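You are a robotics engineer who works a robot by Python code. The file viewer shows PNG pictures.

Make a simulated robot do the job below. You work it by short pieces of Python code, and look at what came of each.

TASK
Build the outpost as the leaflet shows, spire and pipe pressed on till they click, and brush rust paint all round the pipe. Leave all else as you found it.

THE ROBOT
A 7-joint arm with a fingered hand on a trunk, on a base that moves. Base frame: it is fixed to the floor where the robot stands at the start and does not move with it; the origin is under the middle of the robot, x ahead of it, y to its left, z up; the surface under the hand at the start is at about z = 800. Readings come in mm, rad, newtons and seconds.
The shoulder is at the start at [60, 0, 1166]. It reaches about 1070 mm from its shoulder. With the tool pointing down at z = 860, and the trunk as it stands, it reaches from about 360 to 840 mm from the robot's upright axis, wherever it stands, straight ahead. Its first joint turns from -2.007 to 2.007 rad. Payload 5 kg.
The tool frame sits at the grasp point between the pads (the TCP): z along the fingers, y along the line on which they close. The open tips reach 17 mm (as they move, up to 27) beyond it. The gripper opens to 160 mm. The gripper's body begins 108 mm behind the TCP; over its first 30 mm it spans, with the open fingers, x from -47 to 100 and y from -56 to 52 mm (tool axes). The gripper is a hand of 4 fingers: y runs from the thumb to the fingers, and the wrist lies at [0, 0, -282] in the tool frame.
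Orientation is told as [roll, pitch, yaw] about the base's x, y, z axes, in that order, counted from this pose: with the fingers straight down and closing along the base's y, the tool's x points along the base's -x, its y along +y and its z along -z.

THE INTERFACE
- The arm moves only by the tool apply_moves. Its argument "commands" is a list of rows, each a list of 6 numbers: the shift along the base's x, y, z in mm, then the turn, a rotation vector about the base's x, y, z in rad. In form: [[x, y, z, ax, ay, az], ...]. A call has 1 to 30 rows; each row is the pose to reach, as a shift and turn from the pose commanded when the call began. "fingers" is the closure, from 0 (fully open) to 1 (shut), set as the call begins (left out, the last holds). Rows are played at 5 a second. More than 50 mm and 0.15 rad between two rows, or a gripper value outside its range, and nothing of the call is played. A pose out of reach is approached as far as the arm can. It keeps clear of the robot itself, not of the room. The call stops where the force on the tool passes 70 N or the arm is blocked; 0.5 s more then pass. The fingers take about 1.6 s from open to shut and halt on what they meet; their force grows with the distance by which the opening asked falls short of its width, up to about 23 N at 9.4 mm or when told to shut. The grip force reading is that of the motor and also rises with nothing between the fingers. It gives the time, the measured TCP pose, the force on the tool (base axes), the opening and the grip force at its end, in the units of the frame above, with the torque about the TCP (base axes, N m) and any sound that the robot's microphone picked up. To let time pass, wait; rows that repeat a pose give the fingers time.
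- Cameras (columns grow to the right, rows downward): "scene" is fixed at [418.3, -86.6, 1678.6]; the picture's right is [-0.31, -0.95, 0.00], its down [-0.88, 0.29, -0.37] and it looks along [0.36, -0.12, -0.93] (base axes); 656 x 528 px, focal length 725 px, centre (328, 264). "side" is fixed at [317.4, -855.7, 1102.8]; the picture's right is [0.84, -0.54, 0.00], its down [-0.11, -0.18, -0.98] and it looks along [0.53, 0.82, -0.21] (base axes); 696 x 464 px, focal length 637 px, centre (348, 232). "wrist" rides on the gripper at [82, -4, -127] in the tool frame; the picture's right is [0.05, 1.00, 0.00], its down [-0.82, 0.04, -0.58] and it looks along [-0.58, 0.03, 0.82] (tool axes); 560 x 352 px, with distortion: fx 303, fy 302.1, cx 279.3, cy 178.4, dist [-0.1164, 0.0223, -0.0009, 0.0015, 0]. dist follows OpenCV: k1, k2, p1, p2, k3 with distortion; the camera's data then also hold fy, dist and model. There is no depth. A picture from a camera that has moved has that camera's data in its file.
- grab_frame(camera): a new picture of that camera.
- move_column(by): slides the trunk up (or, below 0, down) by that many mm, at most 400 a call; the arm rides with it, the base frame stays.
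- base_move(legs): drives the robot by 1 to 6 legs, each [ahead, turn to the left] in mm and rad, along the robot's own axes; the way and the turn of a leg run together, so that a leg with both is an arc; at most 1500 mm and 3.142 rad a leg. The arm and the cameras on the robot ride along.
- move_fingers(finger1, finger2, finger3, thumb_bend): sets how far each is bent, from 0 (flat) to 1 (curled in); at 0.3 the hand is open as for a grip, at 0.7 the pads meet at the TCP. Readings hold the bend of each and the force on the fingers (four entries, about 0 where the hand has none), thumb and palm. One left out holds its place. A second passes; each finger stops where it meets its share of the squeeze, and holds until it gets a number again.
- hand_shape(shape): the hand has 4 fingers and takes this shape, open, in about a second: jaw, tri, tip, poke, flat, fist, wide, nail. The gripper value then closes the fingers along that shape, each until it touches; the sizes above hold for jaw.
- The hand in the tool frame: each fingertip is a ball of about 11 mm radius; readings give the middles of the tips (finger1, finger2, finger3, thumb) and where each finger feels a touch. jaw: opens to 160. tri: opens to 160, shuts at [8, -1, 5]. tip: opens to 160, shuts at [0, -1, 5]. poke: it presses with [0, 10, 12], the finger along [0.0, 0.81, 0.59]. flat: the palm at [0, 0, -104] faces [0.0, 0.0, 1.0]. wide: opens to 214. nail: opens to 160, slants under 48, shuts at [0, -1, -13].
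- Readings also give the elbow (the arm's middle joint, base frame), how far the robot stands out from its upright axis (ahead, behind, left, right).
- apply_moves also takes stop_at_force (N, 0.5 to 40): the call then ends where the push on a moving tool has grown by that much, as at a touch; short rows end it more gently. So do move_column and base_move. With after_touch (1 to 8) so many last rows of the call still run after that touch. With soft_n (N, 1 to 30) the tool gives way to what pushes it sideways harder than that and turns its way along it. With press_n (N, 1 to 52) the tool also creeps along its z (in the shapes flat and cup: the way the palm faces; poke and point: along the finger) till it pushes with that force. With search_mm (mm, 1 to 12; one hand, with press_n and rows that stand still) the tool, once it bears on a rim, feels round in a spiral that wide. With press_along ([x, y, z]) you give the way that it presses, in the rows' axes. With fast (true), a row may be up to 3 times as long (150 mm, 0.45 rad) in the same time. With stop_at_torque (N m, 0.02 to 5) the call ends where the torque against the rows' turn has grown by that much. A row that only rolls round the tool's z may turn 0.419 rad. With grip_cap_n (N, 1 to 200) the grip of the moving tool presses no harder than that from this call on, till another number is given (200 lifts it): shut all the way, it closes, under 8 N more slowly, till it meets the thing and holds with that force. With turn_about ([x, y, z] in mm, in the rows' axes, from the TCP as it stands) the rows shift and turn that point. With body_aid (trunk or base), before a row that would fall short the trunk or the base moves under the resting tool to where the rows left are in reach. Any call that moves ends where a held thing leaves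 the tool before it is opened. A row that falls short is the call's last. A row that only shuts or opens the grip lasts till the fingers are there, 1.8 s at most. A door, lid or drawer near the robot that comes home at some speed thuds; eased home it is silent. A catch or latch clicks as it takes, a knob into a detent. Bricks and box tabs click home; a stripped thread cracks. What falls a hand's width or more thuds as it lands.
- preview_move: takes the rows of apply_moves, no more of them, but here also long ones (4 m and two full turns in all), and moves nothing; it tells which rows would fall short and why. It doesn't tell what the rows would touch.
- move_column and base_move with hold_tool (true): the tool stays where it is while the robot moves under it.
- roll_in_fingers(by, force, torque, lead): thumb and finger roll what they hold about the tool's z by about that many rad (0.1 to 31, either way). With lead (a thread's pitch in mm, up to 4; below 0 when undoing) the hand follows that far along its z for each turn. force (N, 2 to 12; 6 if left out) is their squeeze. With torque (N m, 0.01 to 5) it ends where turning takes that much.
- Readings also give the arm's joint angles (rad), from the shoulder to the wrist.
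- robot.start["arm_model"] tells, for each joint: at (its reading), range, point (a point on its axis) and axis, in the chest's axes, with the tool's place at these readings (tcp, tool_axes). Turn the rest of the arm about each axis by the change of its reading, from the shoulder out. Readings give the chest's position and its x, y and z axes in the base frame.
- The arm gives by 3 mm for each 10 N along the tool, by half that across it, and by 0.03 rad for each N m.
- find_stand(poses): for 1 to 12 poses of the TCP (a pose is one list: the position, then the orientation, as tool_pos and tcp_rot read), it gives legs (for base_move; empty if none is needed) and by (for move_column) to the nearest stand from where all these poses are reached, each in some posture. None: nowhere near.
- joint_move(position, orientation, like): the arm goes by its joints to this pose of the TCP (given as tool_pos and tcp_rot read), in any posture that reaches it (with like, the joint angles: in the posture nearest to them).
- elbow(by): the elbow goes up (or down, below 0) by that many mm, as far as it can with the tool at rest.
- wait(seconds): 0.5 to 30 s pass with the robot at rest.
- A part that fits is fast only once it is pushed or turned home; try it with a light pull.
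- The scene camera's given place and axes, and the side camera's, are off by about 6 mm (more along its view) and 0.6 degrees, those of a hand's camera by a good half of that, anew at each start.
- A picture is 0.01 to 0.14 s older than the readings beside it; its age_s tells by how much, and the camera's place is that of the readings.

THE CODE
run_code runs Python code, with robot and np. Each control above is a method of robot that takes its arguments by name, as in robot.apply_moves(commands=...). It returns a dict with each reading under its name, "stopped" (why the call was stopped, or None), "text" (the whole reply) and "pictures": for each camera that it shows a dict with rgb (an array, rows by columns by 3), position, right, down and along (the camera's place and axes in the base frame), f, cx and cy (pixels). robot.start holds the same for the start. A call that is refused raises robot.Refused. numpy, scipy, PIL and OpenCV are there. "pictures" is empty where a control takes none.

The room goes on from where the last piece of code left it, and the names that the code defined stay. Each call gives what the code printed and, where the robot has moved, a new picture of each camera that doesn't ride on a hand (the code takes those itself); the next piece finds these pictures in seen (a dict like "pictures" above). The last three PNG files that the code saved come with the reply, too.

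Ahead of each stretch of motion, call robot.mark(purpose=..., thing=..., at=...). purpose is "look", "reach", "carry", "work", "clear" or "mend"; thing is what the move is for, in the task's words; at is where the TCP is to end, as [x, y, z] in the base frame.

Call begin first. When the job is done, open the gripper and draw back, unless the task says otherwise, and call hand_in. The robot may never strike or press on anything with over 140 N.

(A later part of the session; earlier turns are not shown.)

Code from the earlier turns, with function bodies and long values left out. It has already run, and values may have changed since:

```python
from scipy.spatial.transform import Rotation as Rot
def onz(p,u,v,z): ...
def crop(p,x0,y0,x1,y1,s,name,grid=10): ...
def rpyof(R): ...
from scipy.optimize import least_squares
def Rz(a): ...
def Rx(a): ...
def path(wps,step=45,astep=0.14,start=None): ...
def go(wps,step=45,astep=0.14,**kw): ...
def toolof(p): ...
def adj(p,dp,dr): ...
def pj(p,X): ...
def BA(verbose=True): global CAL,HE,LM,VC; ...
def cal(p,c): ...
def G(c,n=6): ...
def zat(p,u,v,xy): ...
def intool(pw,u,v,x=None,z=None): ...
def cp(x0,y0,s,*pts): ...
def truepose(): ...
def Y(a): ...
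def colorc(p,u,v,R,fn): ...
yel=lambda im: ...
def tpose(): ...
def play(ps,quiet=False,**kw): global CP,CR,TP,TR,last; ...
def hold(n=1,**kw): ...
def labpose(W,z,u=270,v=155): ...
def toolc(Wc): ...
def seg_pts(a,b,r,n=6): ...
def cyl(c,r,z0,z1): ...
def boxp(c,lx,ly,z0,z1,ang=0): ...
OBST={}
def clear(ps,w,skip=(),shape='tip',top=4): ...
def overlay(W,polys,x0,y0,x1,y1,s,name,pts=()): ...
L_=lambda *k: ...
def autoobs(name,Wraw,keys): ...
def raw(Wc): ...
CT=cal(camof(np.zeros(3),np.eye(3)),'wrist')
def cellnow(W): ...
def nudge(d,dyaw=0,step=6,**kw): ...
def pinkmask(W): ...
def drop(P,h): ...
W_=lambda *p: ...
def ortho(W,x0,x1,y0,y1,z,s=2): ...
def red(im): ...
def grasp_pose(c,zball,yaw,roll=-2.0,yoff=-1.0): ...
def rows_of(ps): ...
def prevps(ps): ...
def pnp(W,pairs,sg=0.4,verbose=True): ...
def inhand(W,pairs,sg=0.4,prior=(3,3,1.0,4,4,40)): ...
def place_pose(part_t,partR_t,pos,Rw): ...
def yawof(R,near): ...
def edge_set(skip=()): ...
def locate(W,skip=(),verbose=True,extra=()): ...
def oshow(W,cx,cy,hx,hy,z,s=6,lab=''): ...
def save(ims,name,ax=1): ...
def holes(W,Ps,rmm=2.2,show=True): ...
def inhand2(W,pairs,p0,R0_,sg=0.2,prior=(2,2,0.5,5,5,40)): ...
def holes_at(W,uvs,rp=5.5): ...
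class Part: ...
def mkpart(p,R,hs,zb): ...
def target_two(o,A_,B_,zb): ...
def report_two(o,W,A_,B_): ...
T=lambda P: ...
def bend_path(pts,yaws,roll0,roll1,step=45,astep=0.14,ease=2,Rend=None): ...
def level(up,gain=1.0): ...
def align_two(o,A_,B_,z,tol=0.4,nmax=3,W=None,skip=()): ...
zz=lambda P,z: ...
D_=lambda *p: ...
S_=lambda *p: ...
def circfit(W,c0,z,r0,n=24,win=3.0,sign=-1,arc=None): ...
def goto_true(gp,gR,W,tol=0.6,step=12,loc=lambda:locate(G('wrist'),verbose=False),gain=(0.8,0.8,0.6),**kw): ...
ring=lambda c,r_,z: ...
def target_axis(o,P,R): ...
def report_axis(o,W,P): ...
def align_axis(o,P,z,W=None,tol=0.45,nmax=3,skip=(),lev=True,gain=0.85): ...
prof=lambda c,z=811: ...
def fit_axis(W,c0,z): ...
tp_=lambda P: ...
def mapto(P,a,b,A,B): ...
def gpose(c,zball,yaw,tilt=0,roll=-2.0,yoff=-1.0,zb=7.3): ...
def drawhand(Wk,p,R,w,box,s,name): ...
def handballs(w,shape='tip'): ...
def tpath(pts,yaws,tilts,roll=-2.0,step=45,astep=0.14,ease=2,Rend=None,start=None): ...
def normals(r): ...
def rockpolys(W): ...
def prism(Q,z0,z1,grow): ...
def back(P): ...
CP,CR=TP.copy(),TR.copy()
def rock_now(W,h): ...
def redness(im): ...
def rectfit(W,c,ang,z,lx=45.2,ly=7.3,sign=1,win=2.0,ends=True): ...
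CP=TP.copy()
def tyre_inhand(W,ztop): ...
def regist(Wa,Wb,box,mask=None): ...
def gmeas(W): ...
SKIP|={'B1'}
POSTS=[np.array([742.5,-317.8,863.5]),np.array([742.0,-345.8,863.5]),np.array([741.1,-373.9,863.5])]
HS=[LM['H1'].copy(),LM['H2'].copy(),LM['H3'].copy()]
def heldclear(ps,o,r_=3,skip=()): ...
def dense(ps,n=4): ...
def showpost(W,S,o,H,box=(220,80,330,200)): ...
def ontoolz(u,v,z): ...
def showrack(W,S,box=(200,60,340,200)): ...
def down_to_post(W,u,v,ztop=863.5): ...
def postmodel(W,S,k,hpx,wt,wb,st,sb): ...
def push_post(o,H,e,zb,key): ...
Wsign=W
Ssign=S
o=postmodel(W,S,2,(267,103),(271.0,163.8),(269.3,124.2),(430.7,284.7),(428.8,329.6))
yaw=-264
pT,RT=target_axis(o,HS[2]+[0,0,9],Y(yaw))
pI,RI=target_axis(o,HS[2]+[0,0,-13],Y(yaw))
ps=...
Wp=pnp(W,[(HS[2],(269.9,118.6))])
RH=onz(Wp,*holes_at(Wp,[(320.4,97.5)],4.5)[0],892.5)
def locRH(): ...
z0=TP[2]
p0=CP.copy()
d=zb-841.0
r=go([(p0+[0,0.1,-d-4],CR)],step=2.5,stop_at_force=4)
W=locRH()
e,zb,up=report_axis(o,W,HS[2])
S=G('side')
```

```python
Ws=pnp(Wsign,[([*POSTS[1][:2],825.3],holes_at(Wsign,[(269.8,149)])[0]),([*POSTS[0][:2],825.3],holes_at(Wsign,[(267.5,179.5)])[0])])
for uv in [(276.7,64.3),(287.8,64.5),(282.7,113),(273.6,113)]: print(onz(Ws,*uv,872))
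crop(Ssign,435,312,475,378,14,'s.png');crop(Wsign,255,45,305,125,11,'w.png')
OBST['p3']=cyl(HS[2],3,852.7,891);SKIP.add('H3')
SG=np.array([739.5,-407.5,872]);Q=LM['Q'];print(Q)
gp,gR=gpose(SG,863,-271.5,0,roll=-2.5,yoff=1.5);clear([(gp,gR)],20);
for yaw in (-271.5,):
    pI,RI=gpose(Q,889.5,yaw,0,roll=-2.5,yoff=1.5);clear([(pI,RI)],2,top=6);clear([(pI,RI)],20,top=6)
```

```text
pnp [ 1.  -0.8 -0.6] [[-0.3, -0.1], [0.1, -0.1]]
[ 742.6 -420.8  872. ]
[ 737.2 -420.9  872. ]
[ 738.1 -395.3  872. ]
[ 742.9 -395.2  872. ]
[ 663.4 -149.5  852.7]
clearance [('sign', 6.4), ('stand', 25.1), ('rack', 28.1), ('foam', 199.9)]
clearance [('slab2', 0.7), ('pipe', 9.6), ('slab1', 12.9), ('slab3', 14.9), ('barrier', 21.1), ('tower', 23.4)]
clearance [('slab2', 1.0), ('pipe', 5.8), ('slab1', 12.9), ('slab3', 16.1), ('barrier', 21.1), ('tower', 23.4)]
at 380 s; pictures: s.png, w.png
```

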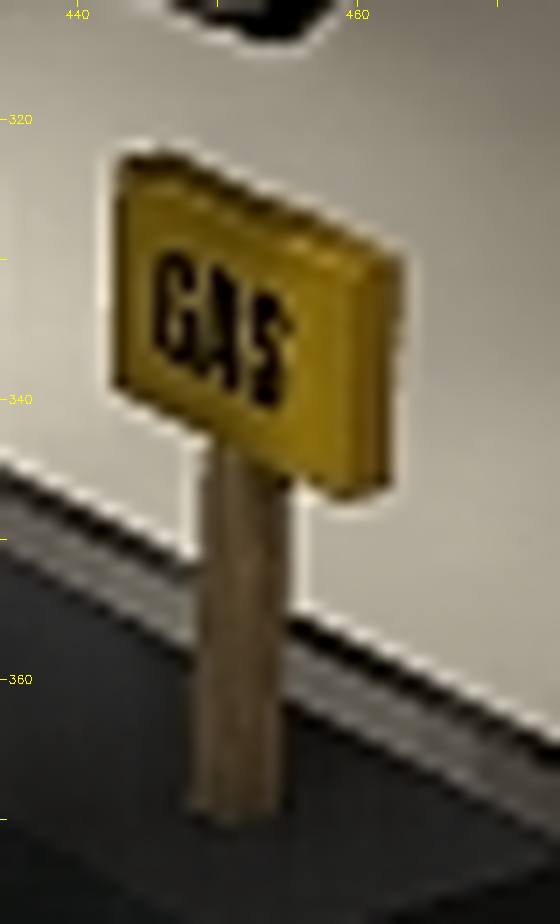

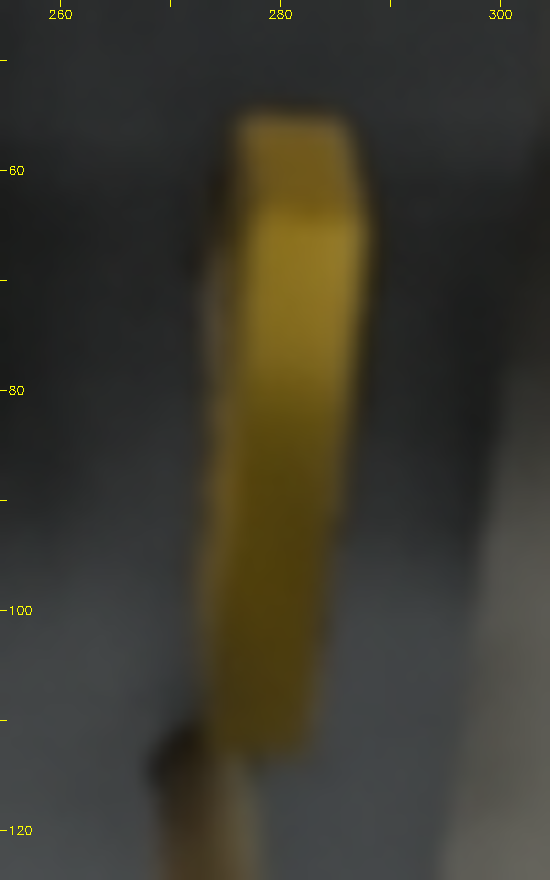

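```python
for k in ('slab1','slab2','slab3'): print(k,OBST[k].min(0),OBST[k].max(0),len(OBST[k]))
from scipy.spatial import cKDTree
pI,RI=gpose(Q,889.5,-271.5,0,roll=-2.5,yoff=1.5)
C,Rr=handballs(5,'tip');P=pI+C@RI.T;d,i=cKDTree(OBST['slab2']).query(P);j=(d-Rr).argmin();print(C[j],Rr[j],P[j],OBST['slab2'][i[j]])
C0=G('scene')
tops=[]
overlay(C0,[ring(Q,3,852.7)],215,255,345,375,7,'c.png',pts=list(OBST['slab2'][OBST['slab2'][:,2]>OBST['slab2'][:,2].max()-1]))
for tilt in (-15,0,15):
  for dy in (0,-5):
    pI,RI=gpose(Q+[0,dy,0],892,-271.5,tilt,roll=-2.5,yoff=1.5);print(tilt,dy,(RI@[0,0,-1]).round(2),end=' ');clear([(pI,RI)],5,top=4)
```

```text
slab1 [ 673.  -133.   862.5] [725.  -11.  872.5] 378
slab2 [ 671.2 -137.   882. ] [726.8 -53.  892. ] 224
slab3 [ 674.4 -121.7  898. ] [723.6 -54.3 908. ] 154
[  0.  -15.5   4. ] 13 [ 680.5 -150.   892.1] [ 683.4 -137.   892. ]
-15 0 [ 0.  -0.3  1. ] clearance [('slab2', 1.2), ('pipe', 10.4), ('slab1', 15.2), ('slab3', 16.3)]
-15 -5 [ 0.  -0.3  1. ] clearance [('slab2', 6.1), ('pipe', 14.3), ('slab1', 18.6), ('slab3', 21.3)]
0 0 [ 0. -0.  1.] clearance [('slab2', 0.6), ('pipe', 10.1), ('slab1', 14.9), ('slab3', 15.4)]
0 -5 [ 0. -0.  1.] clearance [('slab2', 5.4), ('pipe', 13.9), ('slab1', 18.2), ('slab3', 20.3)]
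15 0 [0.1 0.3 1. ] clearance [('slab2', -0.1), ('tower', 1.0), ('pipe', 8.9), ('slab3', 9.8)]
15 -5 [0.1 0.3 1. ] clearance [('tower', 2.4), ('slab2', 4.6), ('pipe', 12.7), ('slab3', 14.5)]
at 380 s; pictures: c.png
```

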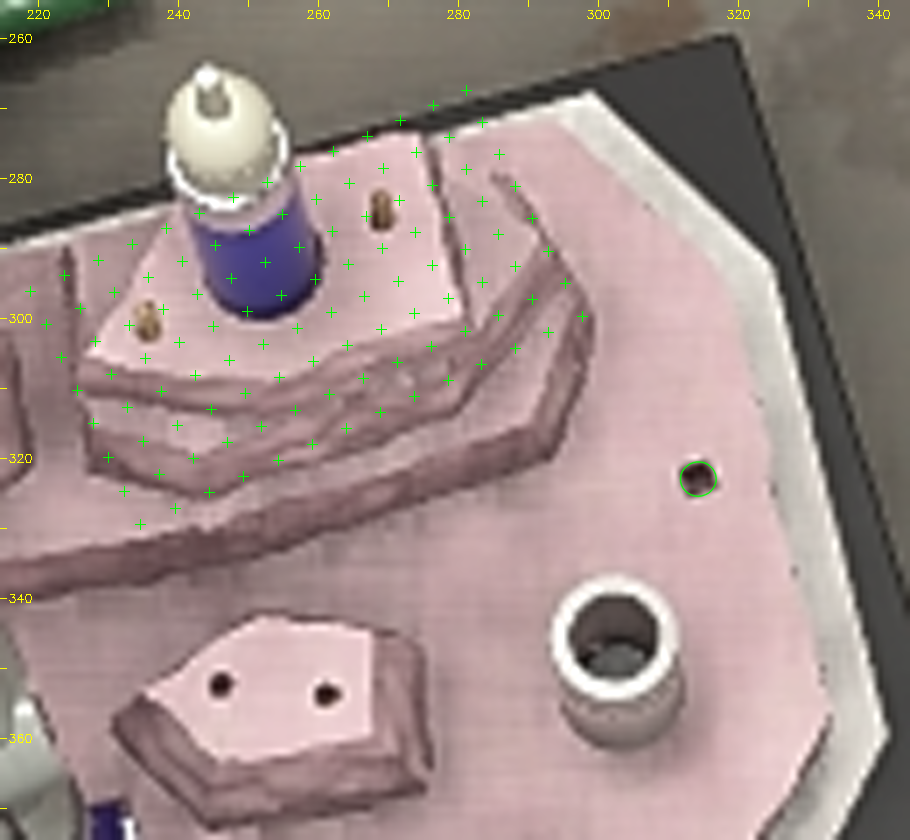

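```python
robot.mark(purpose='clear',thing='post',at=[float(v) for v in TP+[0,0,30]])
r=hold(1,fingers=0.87)
SG=np.array([740.2,-408.0,872]);gp,gR=gpose(SG+[0,-1.5,0],864,-271.3,0,roll=-2.5,yoff=1.5);hp=gp+[0,0,32]
ps0=path([(CP+[0,0,32],CR)],step=16)
ps=tpath([(724,6,965),(727,-25,1012),(728,-110,1032),(723,-235,1020),(728,-360,968),hp+[-1,4,20],hp+[1,1,1]],[-264,-264,-266,-269,-271,-271.3,-271.3,-271.3],[0]*8,roll=-2.5,Rend=gR,step=42,start=ps0[-1])
clear(ps0,20);clear(dense(ps0+ps)[4:],20);print(len(ps))
r=play(ps0,quiet=True)
robot.mark(purpose='reach',thing='GAS sign',at=[float(v) for v in gp])
r=play(ps)
W=G('wrist');S=G('side')
def rect3(c,lx,ly,z,ang): return np.array([[sx*lx/2,sy*ly/2,0] for sx,sy in((1,1),(1,-1),(-1,-1),(-1,1))])@Rz(ang).T+[c[0],c[1],z]
polys=[rect3(SG,5,26,872,-1.3),rect3(SG,5,26,854,-1.3)]+[ring(p,3.2,825.3) for p in POSTS]
overlay(W,polys,220,80,330,220,6,'w.png');overlay(S,polys,410,280,490,380,8,'s.png');crop(S,180,200,280,290,7,'s2.png')
```

```text
t 381.4 true [721.7  10.5 889.8] err [ 0.1 -0.8 -0.5] [-2. -2.  3.] F [-0.6, 0.8, 0.7] w 21.8 grip 0.0 ff [0.0, 0.1, 0.0, 0.0, 0.0, 0.0] 
   >> mean force: [-0.2, 0.0, 0.84]
clearance [('p3', 9.1), ('rockS', 15.5), ('p2', 19.3), ('peg', 21.2)]
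clearance [('sign', 20.2), ('stand', 20.8), ('tower', 24.8), ('p3', 25.6)]
15
t 385.7 true [ 741.8 -411.4  903.7] err [-1.2 -2.8 -0.5] [-1.  1. -3.] F [-0.1, -0.2, -0.1] w 21.8 grip 0.0 ff [0.0, 0.0, 0.1, 0.0, 0.0, 0.0]
at 386 s; pictures: scene, side, w.png, s.png, s2.png
```

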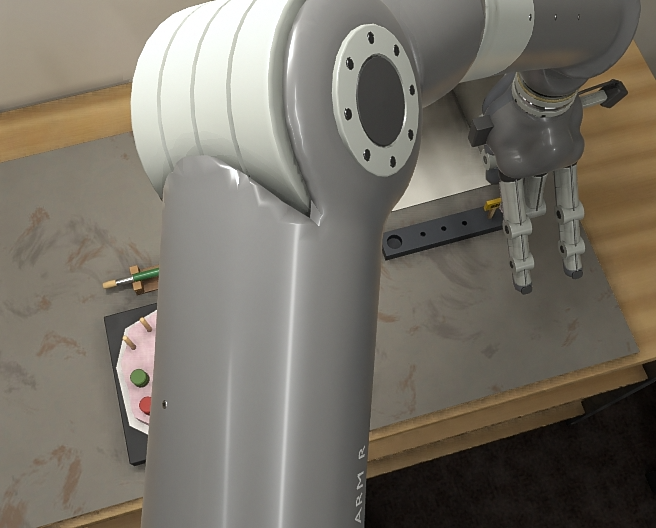

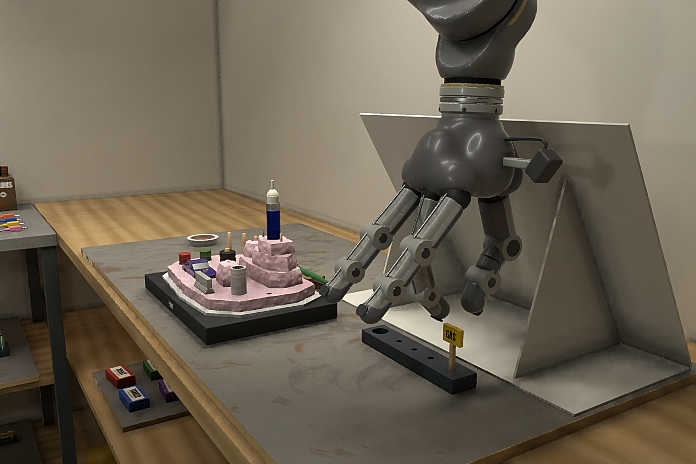

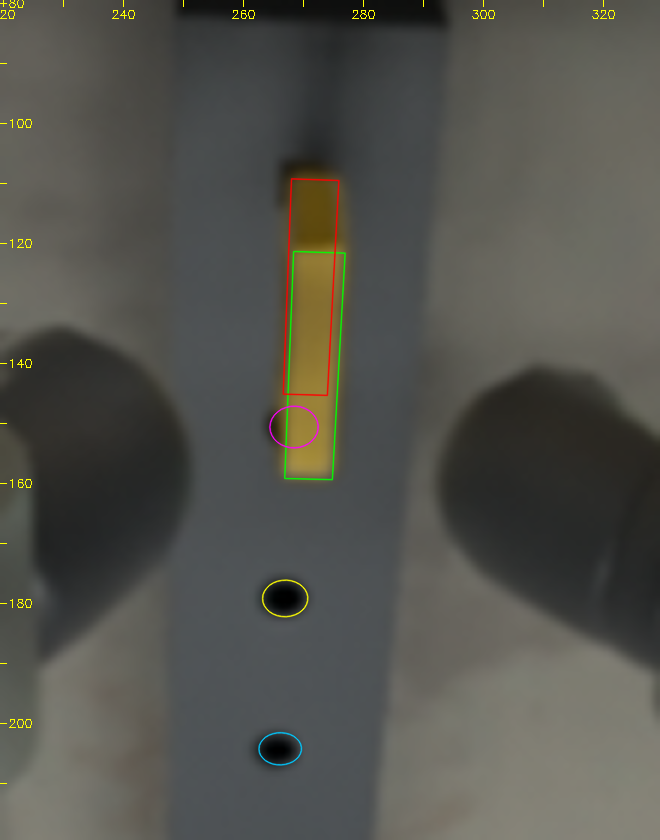

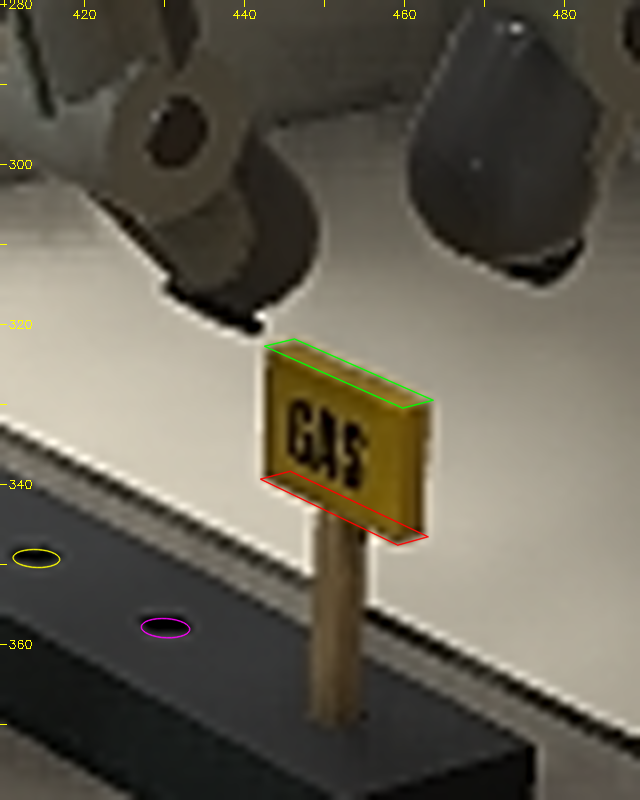

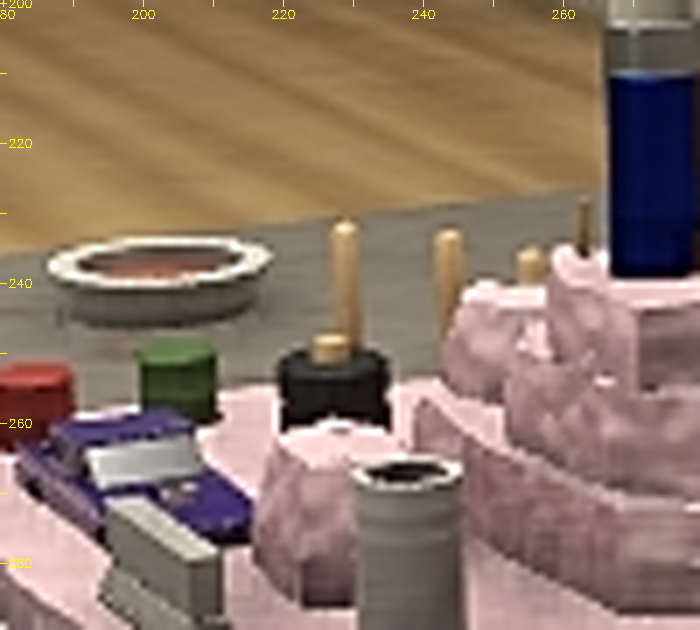

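```python
p,R=toolc(W);g=np.array([740.4,-408.2,864])-R@np.array([-0.8,1.2,7.3]);print(g-p)
r=go([(CP+(g-p)+[0,-0.5,0],CR)],step=12)
W=G('wrist');p,R=toolc(W);off=R.T@(np.array([740.4,-408.2,864])-p);print(off)
if abs(off[1]-1.2)<2.0 and abs(off[0]+0.8)<3:
    r=hold(1,fingers=1.0,grip_cap_n=16);normals(r);print(r['fingertips'])
W=G('wrist');S=G('side')
overlay(W,polys,220,100,330,220,6,'w.png');overlay(S,polys,410,290,490,380,8,'s.png')
```

```text
[  0.1   2.4 -32.5]
t 386.6 true [ 742.8 -407.3  871.4] err [-0.3 -0.6 -0.4] [1. 3. 1.] F [0.1, 0.3, 0.6] w 21.8 grip 0.1 ff [0.0, 0.1, 0.1, 0.1, 0.0, 0.0] 
[0.9 2.  7.5]
t 388.3 true [ 742.2 -407.4  871.4] err [-0.9 -0.7 -0.3] [0. 4. 0.] F [-1.3, 0.3, -0.4] w 2.6 grip 16.7 ff [0.0, 14.3, 0.0, 0.0, 13.5, 0.0] 
   >> mean force: [-0.29, 0.15, 0.04]
   >> touch: [-, [-0.2, 0.8, 6.1], -, [0.1, -4.4, 3.7]]
n [ 1.   0.1 -0. ] len 8.3 az 5 el -2
n [-1.  0. -0.] len 9.4 az 180 el -2
[[30.1, 109.5, -2.3], [0.7, 9.1, 6.2], [-29.7, 114.1, -5.8], [-0.1, -13.8, 3.0]]
at 388 s; pictures: scene, side, w.png, s.png
```

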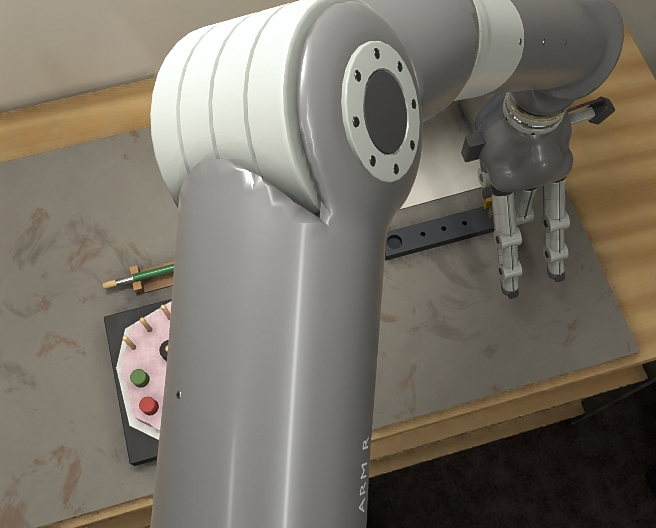

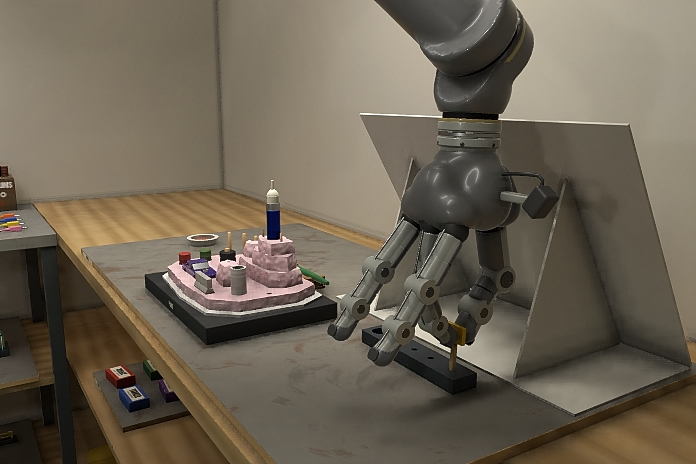

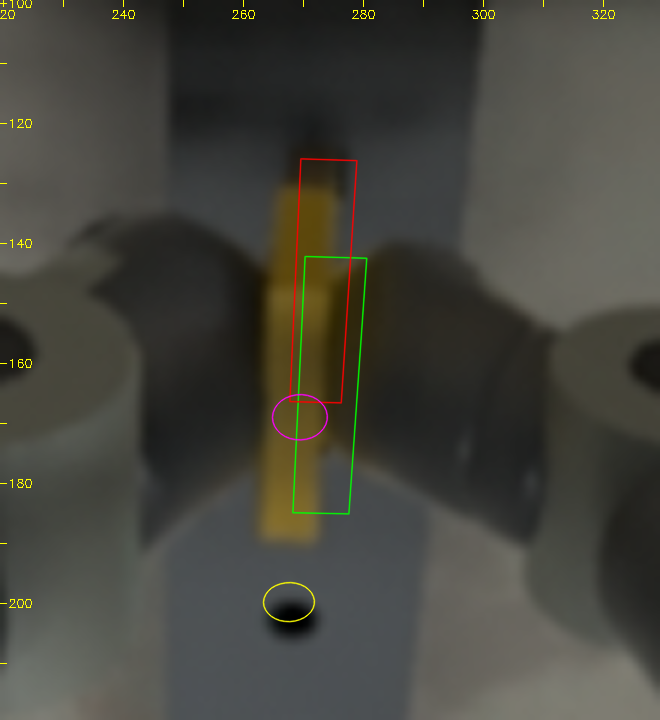

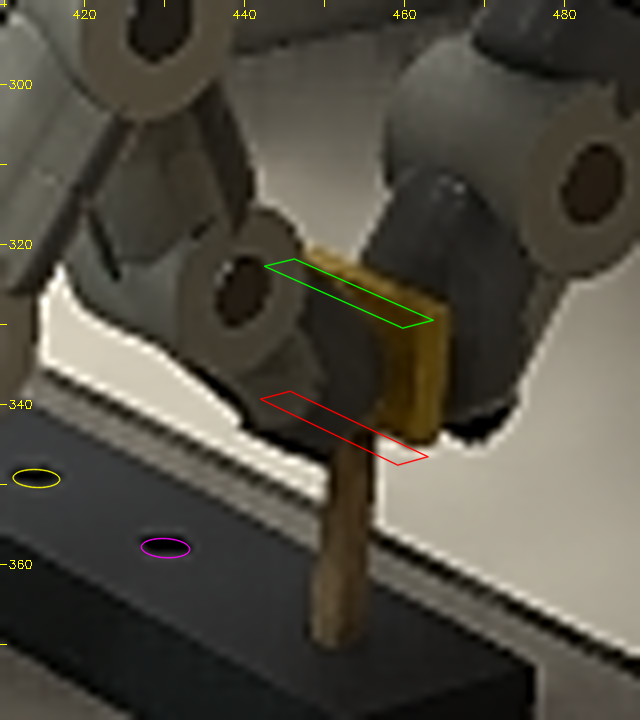

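```python
robot.mark(purpose='carry',thing='GAS sign',at=[663.4,-149.5,898.0])
p0=CP.copy();r=go([(p0+[0.5,0,14],CR),(p0+[-2,2,42],CR)],step=10);normals(r);print(r['fingertips'])
W=G('wrist');S=G('side')
crop(W,220,80,330,205,7,'w.png');crop(S,415,262,495,377,8,'s.png')
```

```text
t 389.8 true [ 740.1 -404.9  915.5] err [-1.  -0.2  1.8] [-2.  1.  1.] F [0.0, 0.2, -0.2] w 2.6 grip 16.1 ff [0.0, 13.8, 0.1, 0.0, 13.9, 0.0] 
   >> touch: [-, [-0.1, 1.4, 5.1], -, [0.1, -3.7, 4.4]]
n [1.  0.1 0.1] len 7.8 az 5 el 6
n [-1.   0.  -0.1] len 10.2 az 180 el -5
[[30.4, 102.8, 2.2], [0.7, 9.1, 6.2], [-30.0, 97.9, 3.8], [-0.1, -13.8, 3.0]]
at 390 s; pictures: scene, side, w.png, s.png
```

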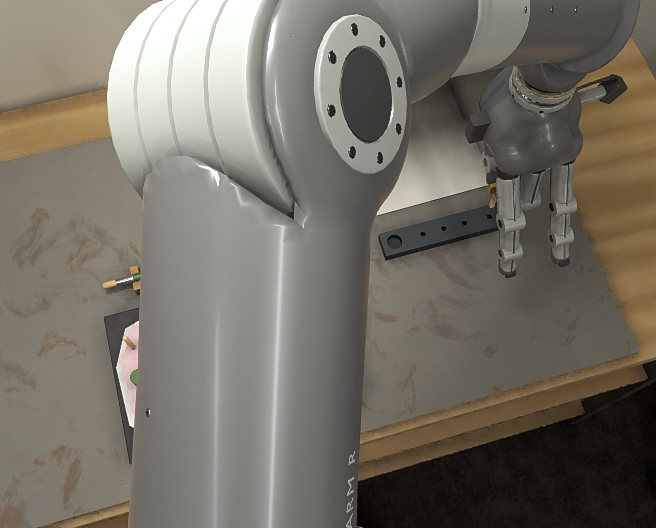

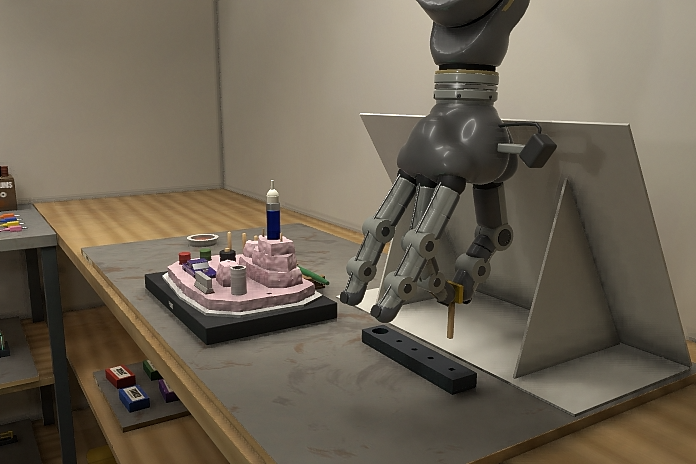

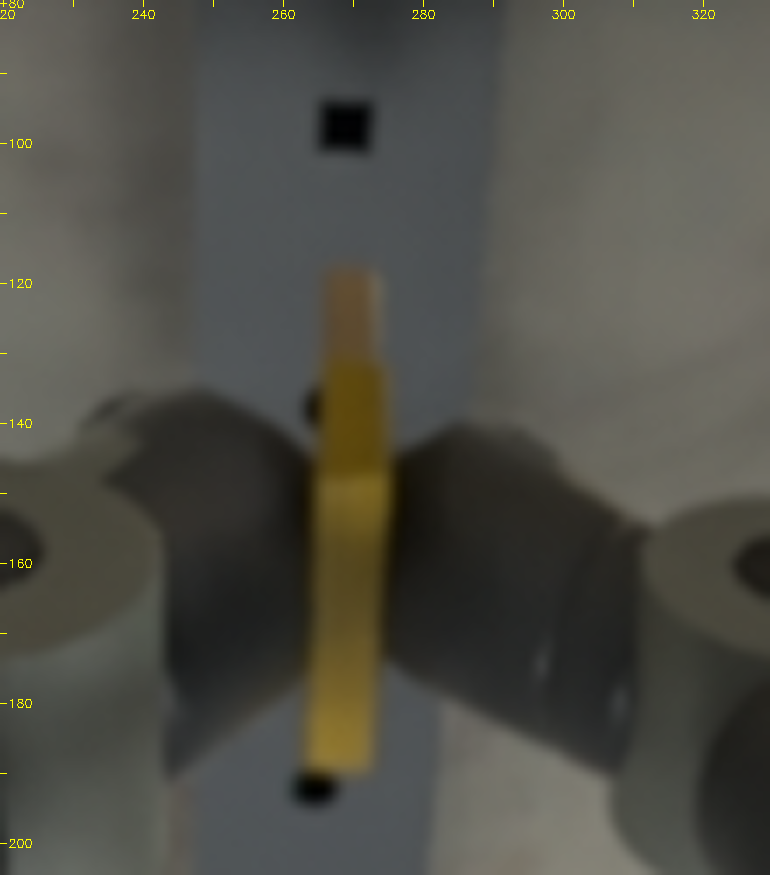

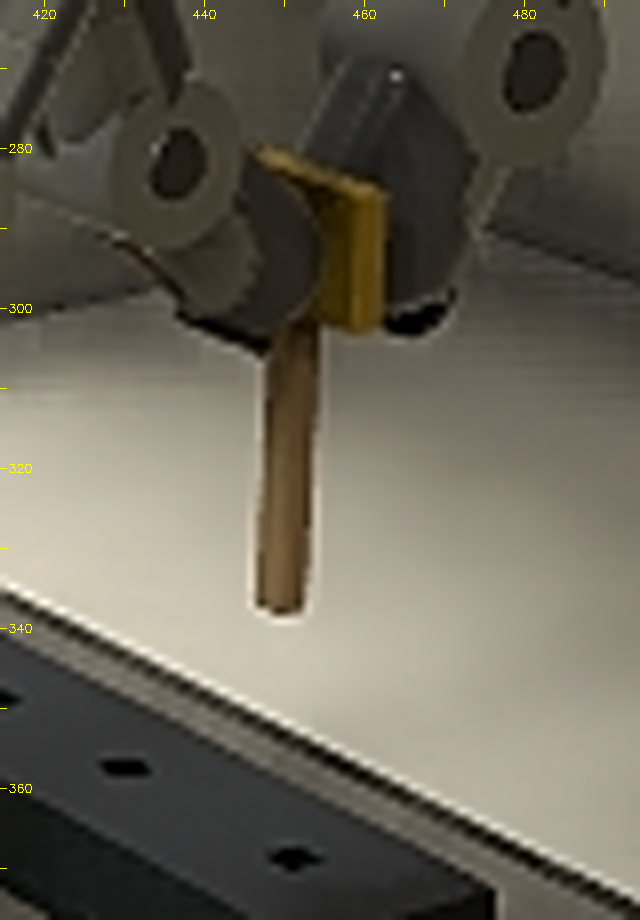

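```python
hq=holes_at(W,[(268.8,97.5)])[0];print(hq,onz(W,*hq,825.3),onz(S,451,368.7,825.3))
Wp=pnp(W,[([740.3,-408.0,825.3],hq),([*POSTS[1][:2],825.3],(264.4,191.8))])
def signfit(Wp,S,wpts,spts,x0,L=None):
    def f(x):
        R=Rot.from_rotvec(x[3:6]/100).as_matrix();L_=x[6] if L is None else L;out=[]
        for cam,pts,sg in((Wp,wpts,0.4),(S,spts,0.5)):
            for P,uv in pts:
                P=np.array(P,float);P[2]=-L_ if P[2]==-99 else P[2];out+=list((pj(cam,x[:3]+R@P)[0]-uv)/sg)
        return np.array(out+[(x[6]-58)/5])
    s=least_squares(f,np.r_[x0,0,0,0,58]);print('fit',s.x,np.round(s.fun,1));return s.x[:3],Rot.from_rotvec(s.x[3:6]/100).as_matrix(),s.x[6]
wpts=[((2.5,-13,0),(265.0,147.5)),((-2.5,-13,0),(275.2,147.8)),((2.5,13,0),(262.8,189.7)),((-2.5,13,0),(272.5,190)),((2.5,-13,-18),(265.6,131)),((-2.5,-13,-18),(274.7,131.2)),((2.5,-2.5,-99),(265.8,117.5)),((-2.5,-2.5,-99),(273.7,117.7))]
spts=[((0,0,-99),(449.3,337.5)),((-2.5,-13,0),(459.2,286.2)),((2.5,-13,0),(463,285.3)),((-2.5,-13,-18),(458.5,303.3)),((2.5,13,0),(446.5,279.3))]
c,Rs,Ls=signfit(Wp,S,wpts,spts,TP)
p,R=toolc(Wp);o=Part();o.top=R.T@(c-p);o.bot=R.T@(c+Rs@[0,0,-Ls]-p);o.R=R.T@Rs;print(o.top,o.bot,o.R[:,1])
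def signpolys(W,o):
    p,R=toolc(W);T=lambda P:p+(o.top+P@o.R.T)@R.T
    return [T(rect3((0,0),5,26,0,0)),T(rect3((0,0),5,26,-18,0)),T(rect3((0,0),5,5,-Ls,0))]
overlay(Wp,signpolys(Wp,o),240,85,310,200,7,'w.png');overlay(S,signpolys(Wp,o),425,270,485,350,10,'s.png')
C0=G('scene',20);save([oshow(C0,Q[0],Q[1],12,12,852.7,s=25)],'q.png')
```

```text
(268.96184779768305, 97.49017159780495) [ 739.4 -407.3  825.3] [ 740.9 -406.7  825.3]
pnp [ 0.3 -0.6 -0.7] [[-0.8, 0.3], [0.6, -25.3]]
fit [ 741.1 -403.9  916.7   -0.2    2.3   -3.1   58.3] [-0.4 -0.3 -0.2  0.2  0.3 -0.3 -0.6 -0.1 -0.2 -0.8  0.4 -0.2  0.4 -0.  -0.6  0.4  0.2  0.3 -0.3 -0.9 -0.2 -0.4 -0.8  0.2 -1.8 -0.9  0.1]
[-1.7 -0.6 -1.9] [-1.7 -1.8 56.4] [-1. -0. -0.]
at 390 s; pictures: w.png, s.png, q.png
```

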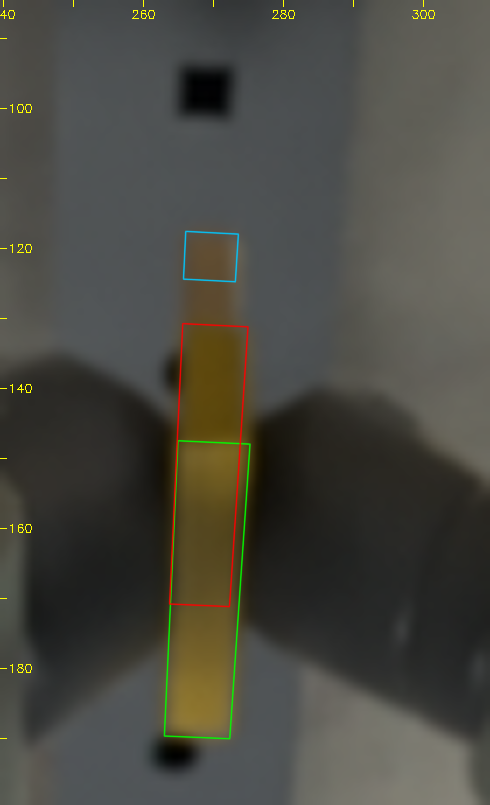

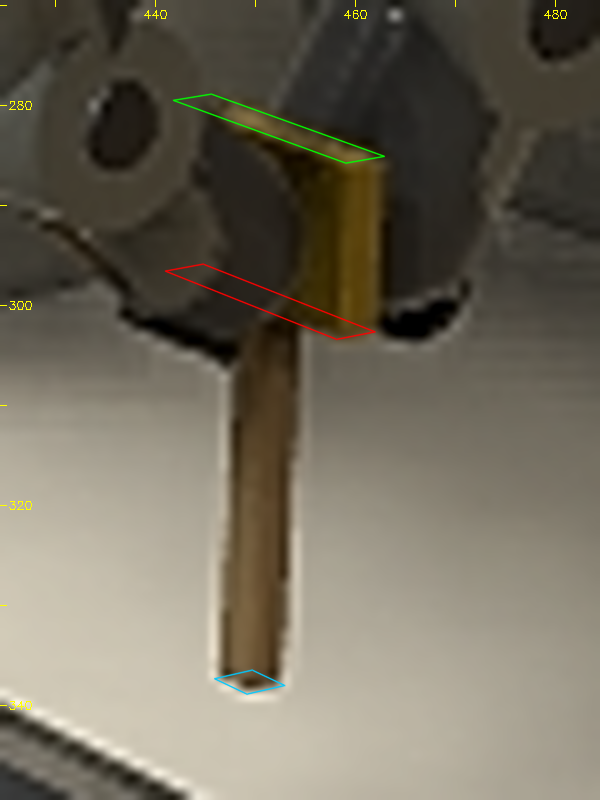

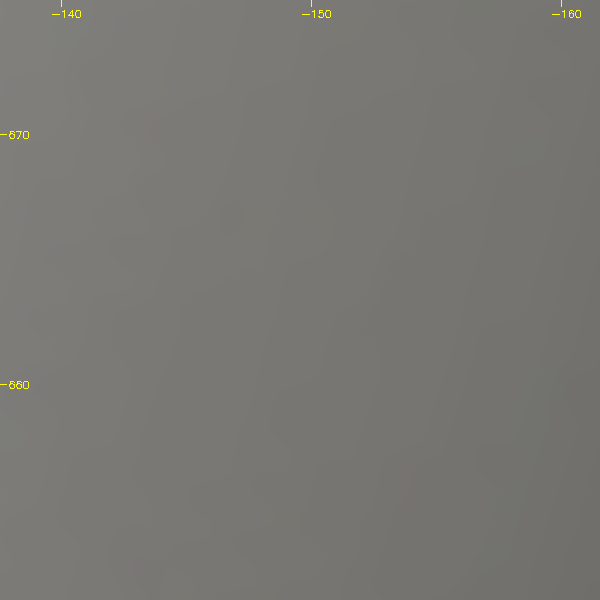

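```python
Wp=pnp(W,[([740.3,-408.0,825.3],hq),([*POSTS[0][:2],825.3],(264.4,191.8))])
c,Rs,Ls=signfit(Wp,S,wpts,spts,TP)
p,R=toolc(Wp);o=Part();o.top=R.T@(c-p);o.bot=R.T@(c+Rs@[0,0,-Ls]-p);o.R=R.T@Rs;print(o.top,o.bot,np.degrees(np.arctan2(Rs[1,0],Rs[0,0])))
OBST.pop('sign',None)
def sign_target(o,P,ang): R=Rz(ang)@o.R.T;return np.array(P)-R@o.bot,R
pT,RT=sign_target(o,Q+[0,0,16],-1.5);print(pT,np.degrees(rpyof(RT)))
ps=tpath([(725,-370,945),(685,-240,960),(pT[0]+2,pT[1]-12,pT[2]+22),pT+[0,0,1]],[-271.3]*5,[0]*5,roll=-2.5,Rend=RT,step=40)
clear(dense(ps),3);heldclear(dense(ps),o,13)
if prevps(ps):
    r=play(ps);normals(r)
    W=locate(G('wrist'));S=G('side');report_axis(o,W,Q)
    overlay(W,signpolys(W,o)+[rect3(Q,6,6,852.7,-1.5)],240,85,310,200,7,'w.png');uv=pj(S,Q)[0].astype(int)
    overlay(S,signpolys(W,o)+[rect3(Q,6,6,852.7,-1.5)],uv[0]-40,uv[1]-70,uv[0]+40,uv[1]+15,9,'s.png')
    save([oshow(W,Q[0],Q[1],12,12,852.7,s=25)],'q.png')
```

```text
pnp [ 0.6 -0.5 -0.5] [[-0.3, 0.0], [0.2, -0.2]]
fit [ 741.4 -403.6  916.6   -0.2    2.3   -3.1   58.4] [-0.3 -0.2 -0.2  0.2  0.3 -0.5 -0.6 -0.3 -0.1 -0.7  0.4 -0.   0.4  0.  -0.6  0.5  0.3  0.4 -0.3 -0.9 -0.2 -0.5 -0.7  0.1 -1.8 -0.9  0.1]
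[-1.9 -0.6 -1.6] [-1.9 -1.8 56.8] -1.7615272402564062
[ 662.7 -151.4  925.5] [ 1.2  0.  89. ]
clearance [('slab3', 20.8), ('slab2', 21.2), ('stand', 23.4), ('pipe', 29.1)]
held [('foam', 4.4), ('slab1', 6.3), ('slab2', 10.6), ('pipe', 15.8)]
every row is in reach
t 392.1 true [ 663.1 -153.9  925.5] err [ 0.3 -2.6 -1. ] [-6. -2.  2.] F [0.2, 0.7, -0.6] w 2.5 grip 15.8 ff [0.1, 13.7, 0.0, 0.0, 13.6, 0.0] 
   >> touch: [-, [0.1, 1.0, 5.5], -, [0.0, -5.2, 4.1]]
n [1.  0.1 0.1] len 6.7 az 3 el 5
n [-1.   0.  -0.1] len 8.7 az 180 el -6
locate [-0.1  0.4  0.2] [-0.1  0.   0. ] [('Q', 0.0, 0.0)] {}
bottom [ 663.7 -152.1  868.9] off [-0.3  2.6] tilt [-2.  6.]
at 392 s; pictures: scene, side, w.png, s.png, q.png
```

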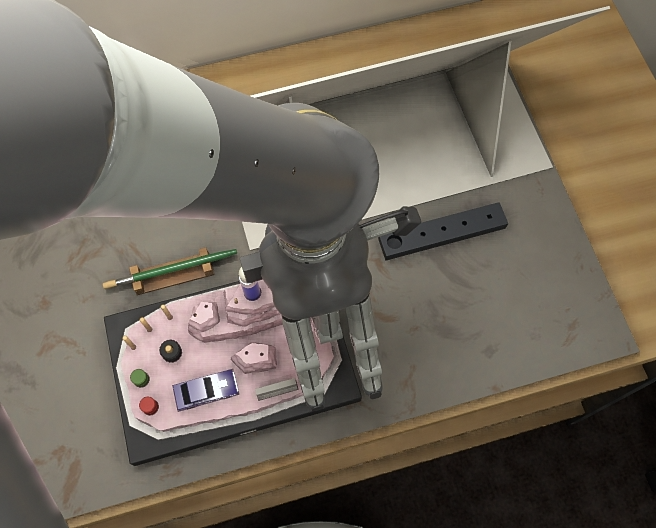

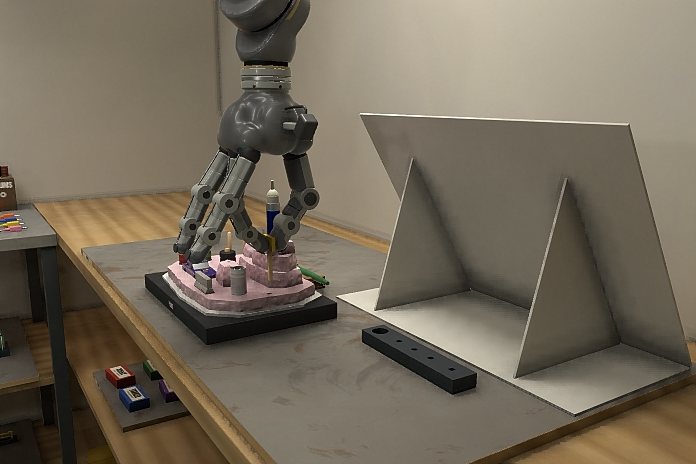

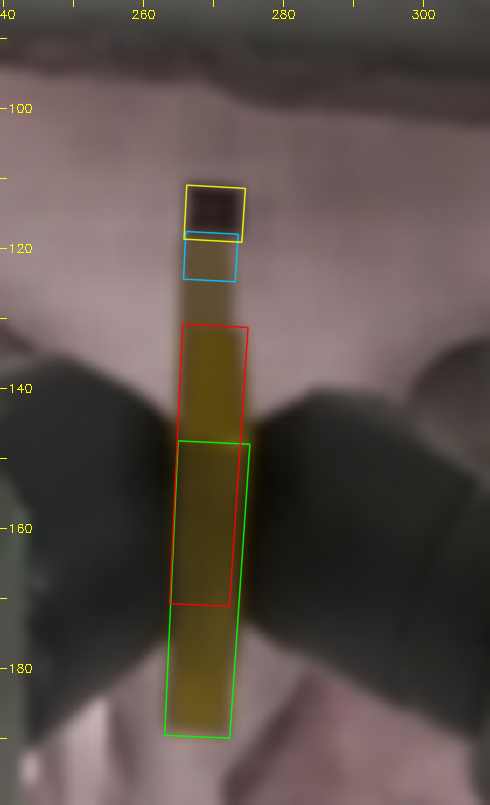

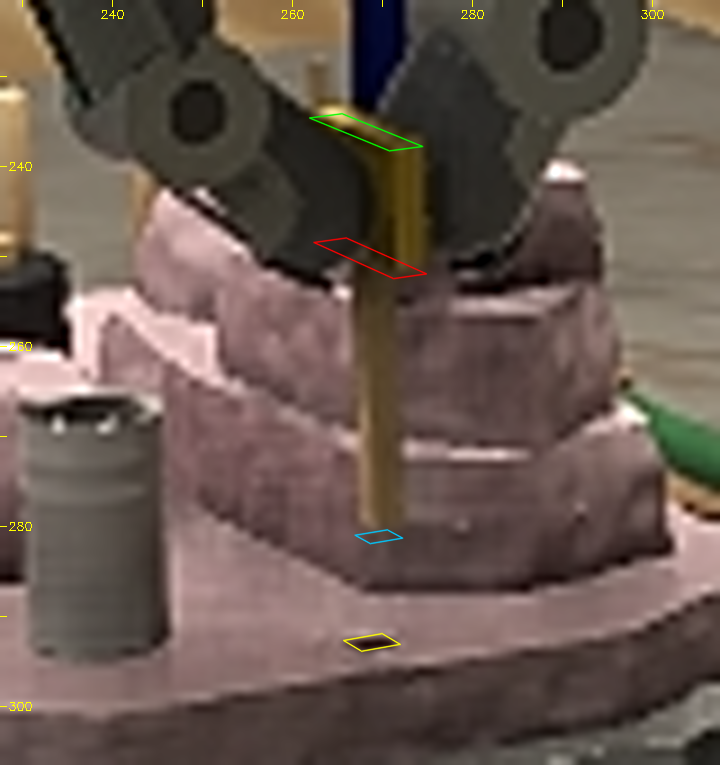

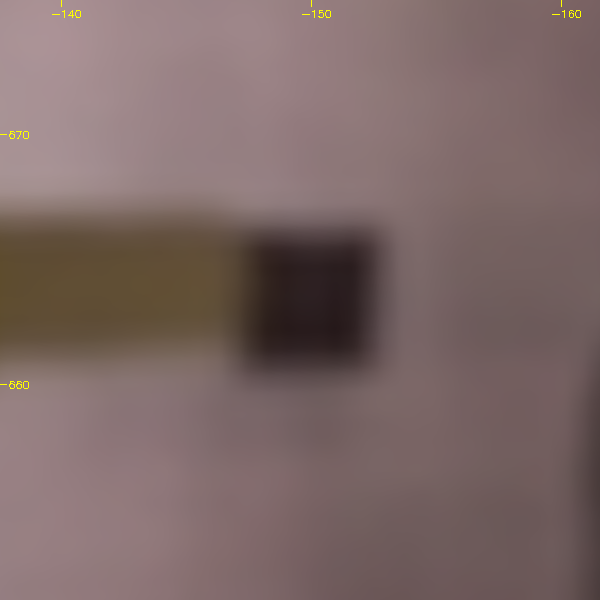

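```python
Wq=W
o.bot=ontoolz(*(pj(CT,o.bot)[0]+[-0.4,0]),o.bot[2]-0.6)
r=go([(CP+[-0.4,1.7,-13.0],Rx(0.3)@CR)],step=6)
W=G('wrist');S=G('side');report_axis(o,W,Q)
def showsign(W,S):
    overlay(W,signpolys(W,o)+[rect3(Q,5.8,5.8,852.7,-1.5)],250,100,290,140,18,'w.png');uv=pj(S,Q)[0].astype(int)
    crop(S,uv[0]-20,uv[1]-25,uv[0]+20,uv[1]+10,18,'s0.png')
    overlay(S,signpolys(W,o)+[rect3(Q,5.8,5.8,852.7,-1.5)],uv[0]-40,uv[1]-70,uv[0]+40,uv[1]+15,9,'s.png')
showsign(W,S)
```

```text
t 393.2 true [ 662.1 -151.5  913.3] err [-0.2 -1.8 -0.3] [-0. -4.  2.] F [-0.8, -0.6, -0.3] w 2.5 grip 16.3 ff [0.1, 13.7, 0.0, 0.1, 13.7, 0.0] 
   >> touch: [-, [0.2, 0.7, 5.3], -, [0.0, -3.8, 3.4]]
bottom [ 663.2 -149.6  857.1] off [0.2 0.1] tilt [-9. -0.]
at 393 s; pictures: scene, side, w.png, s0.png, s.png
```

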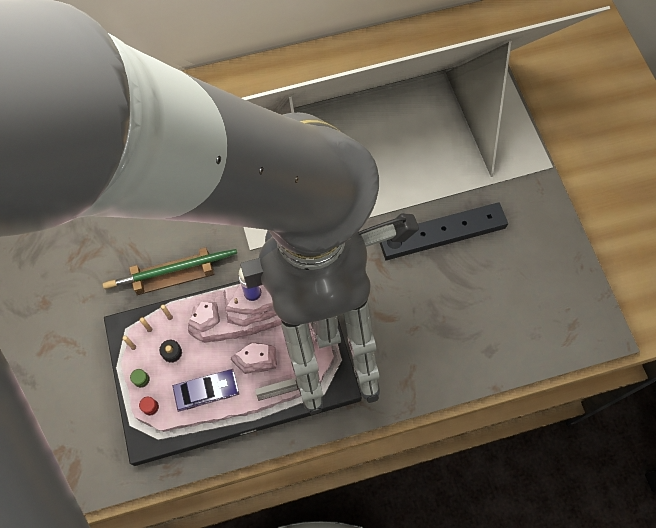

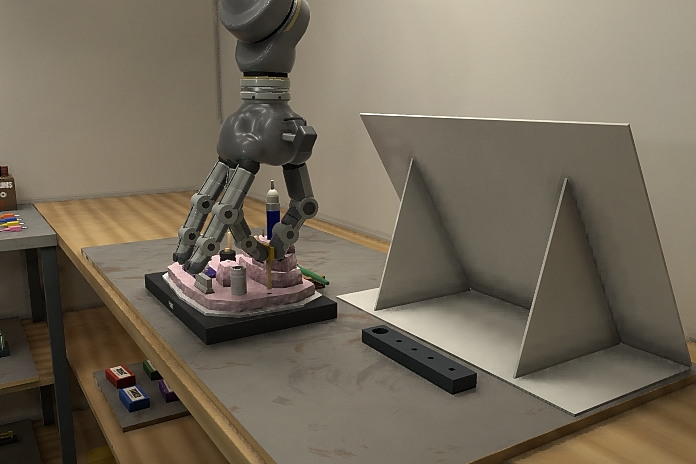

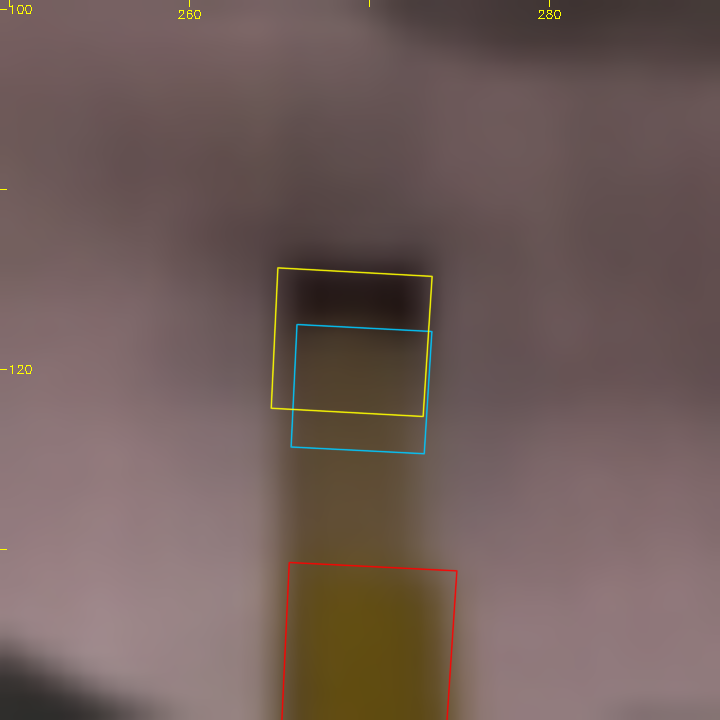

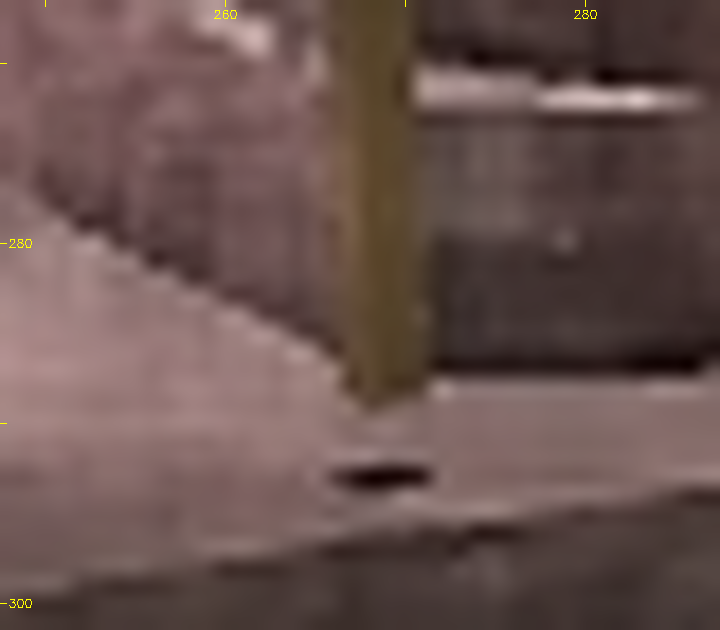

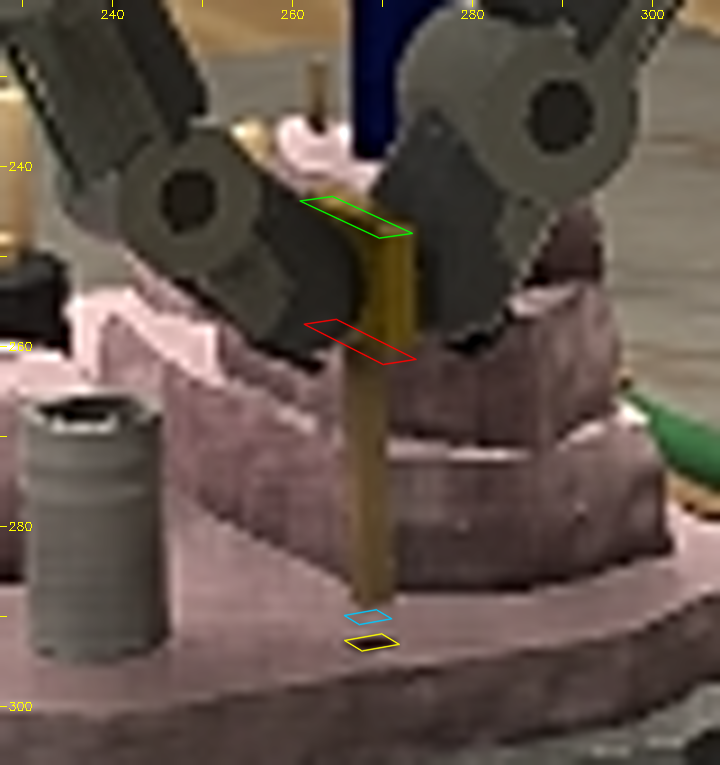

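```python
z0=TP[2];p0=CP.copy()
r=go([(p0+[0,0.2,-4],CR),(p0+[0,0.2,-22],CR)],step=2.5,stop_at_force=4);normals(r);print('went',z0-TP[2])
W=G('wrist');S=G('side');report_axis(o,W,Q);showsign(W,S)
```

```text
t 395.6 true [ 662.3 -149.9  896.9] err [-0.1 -0.5  0. ] [-1. -4. -0.] F [-0.7, 0.5, 2.1] w 2.0 grip 16.3 ff [0.1, 14.3, 0.0, 0.1, 14.1, 0.0] STOP stopped in row 10: the force on the tool changed by as much as was ask
   >> touch: [-, [-0.3, 1.0, 5.2], -, [0.1, -3.7, 3.9]]
n [1.  0.  0.1] len 8.2 az 2 el 6
n [-1.   0.  -0.1] len 8.8 az 178 el -7
went 16.328119426419676
bottom [ 663.4 -148.1  840.7] off [-0.  -1.4] tilt [-9. -0.]
at 396 s; pictures: scene, side, w.png, s0.png, s.png
```

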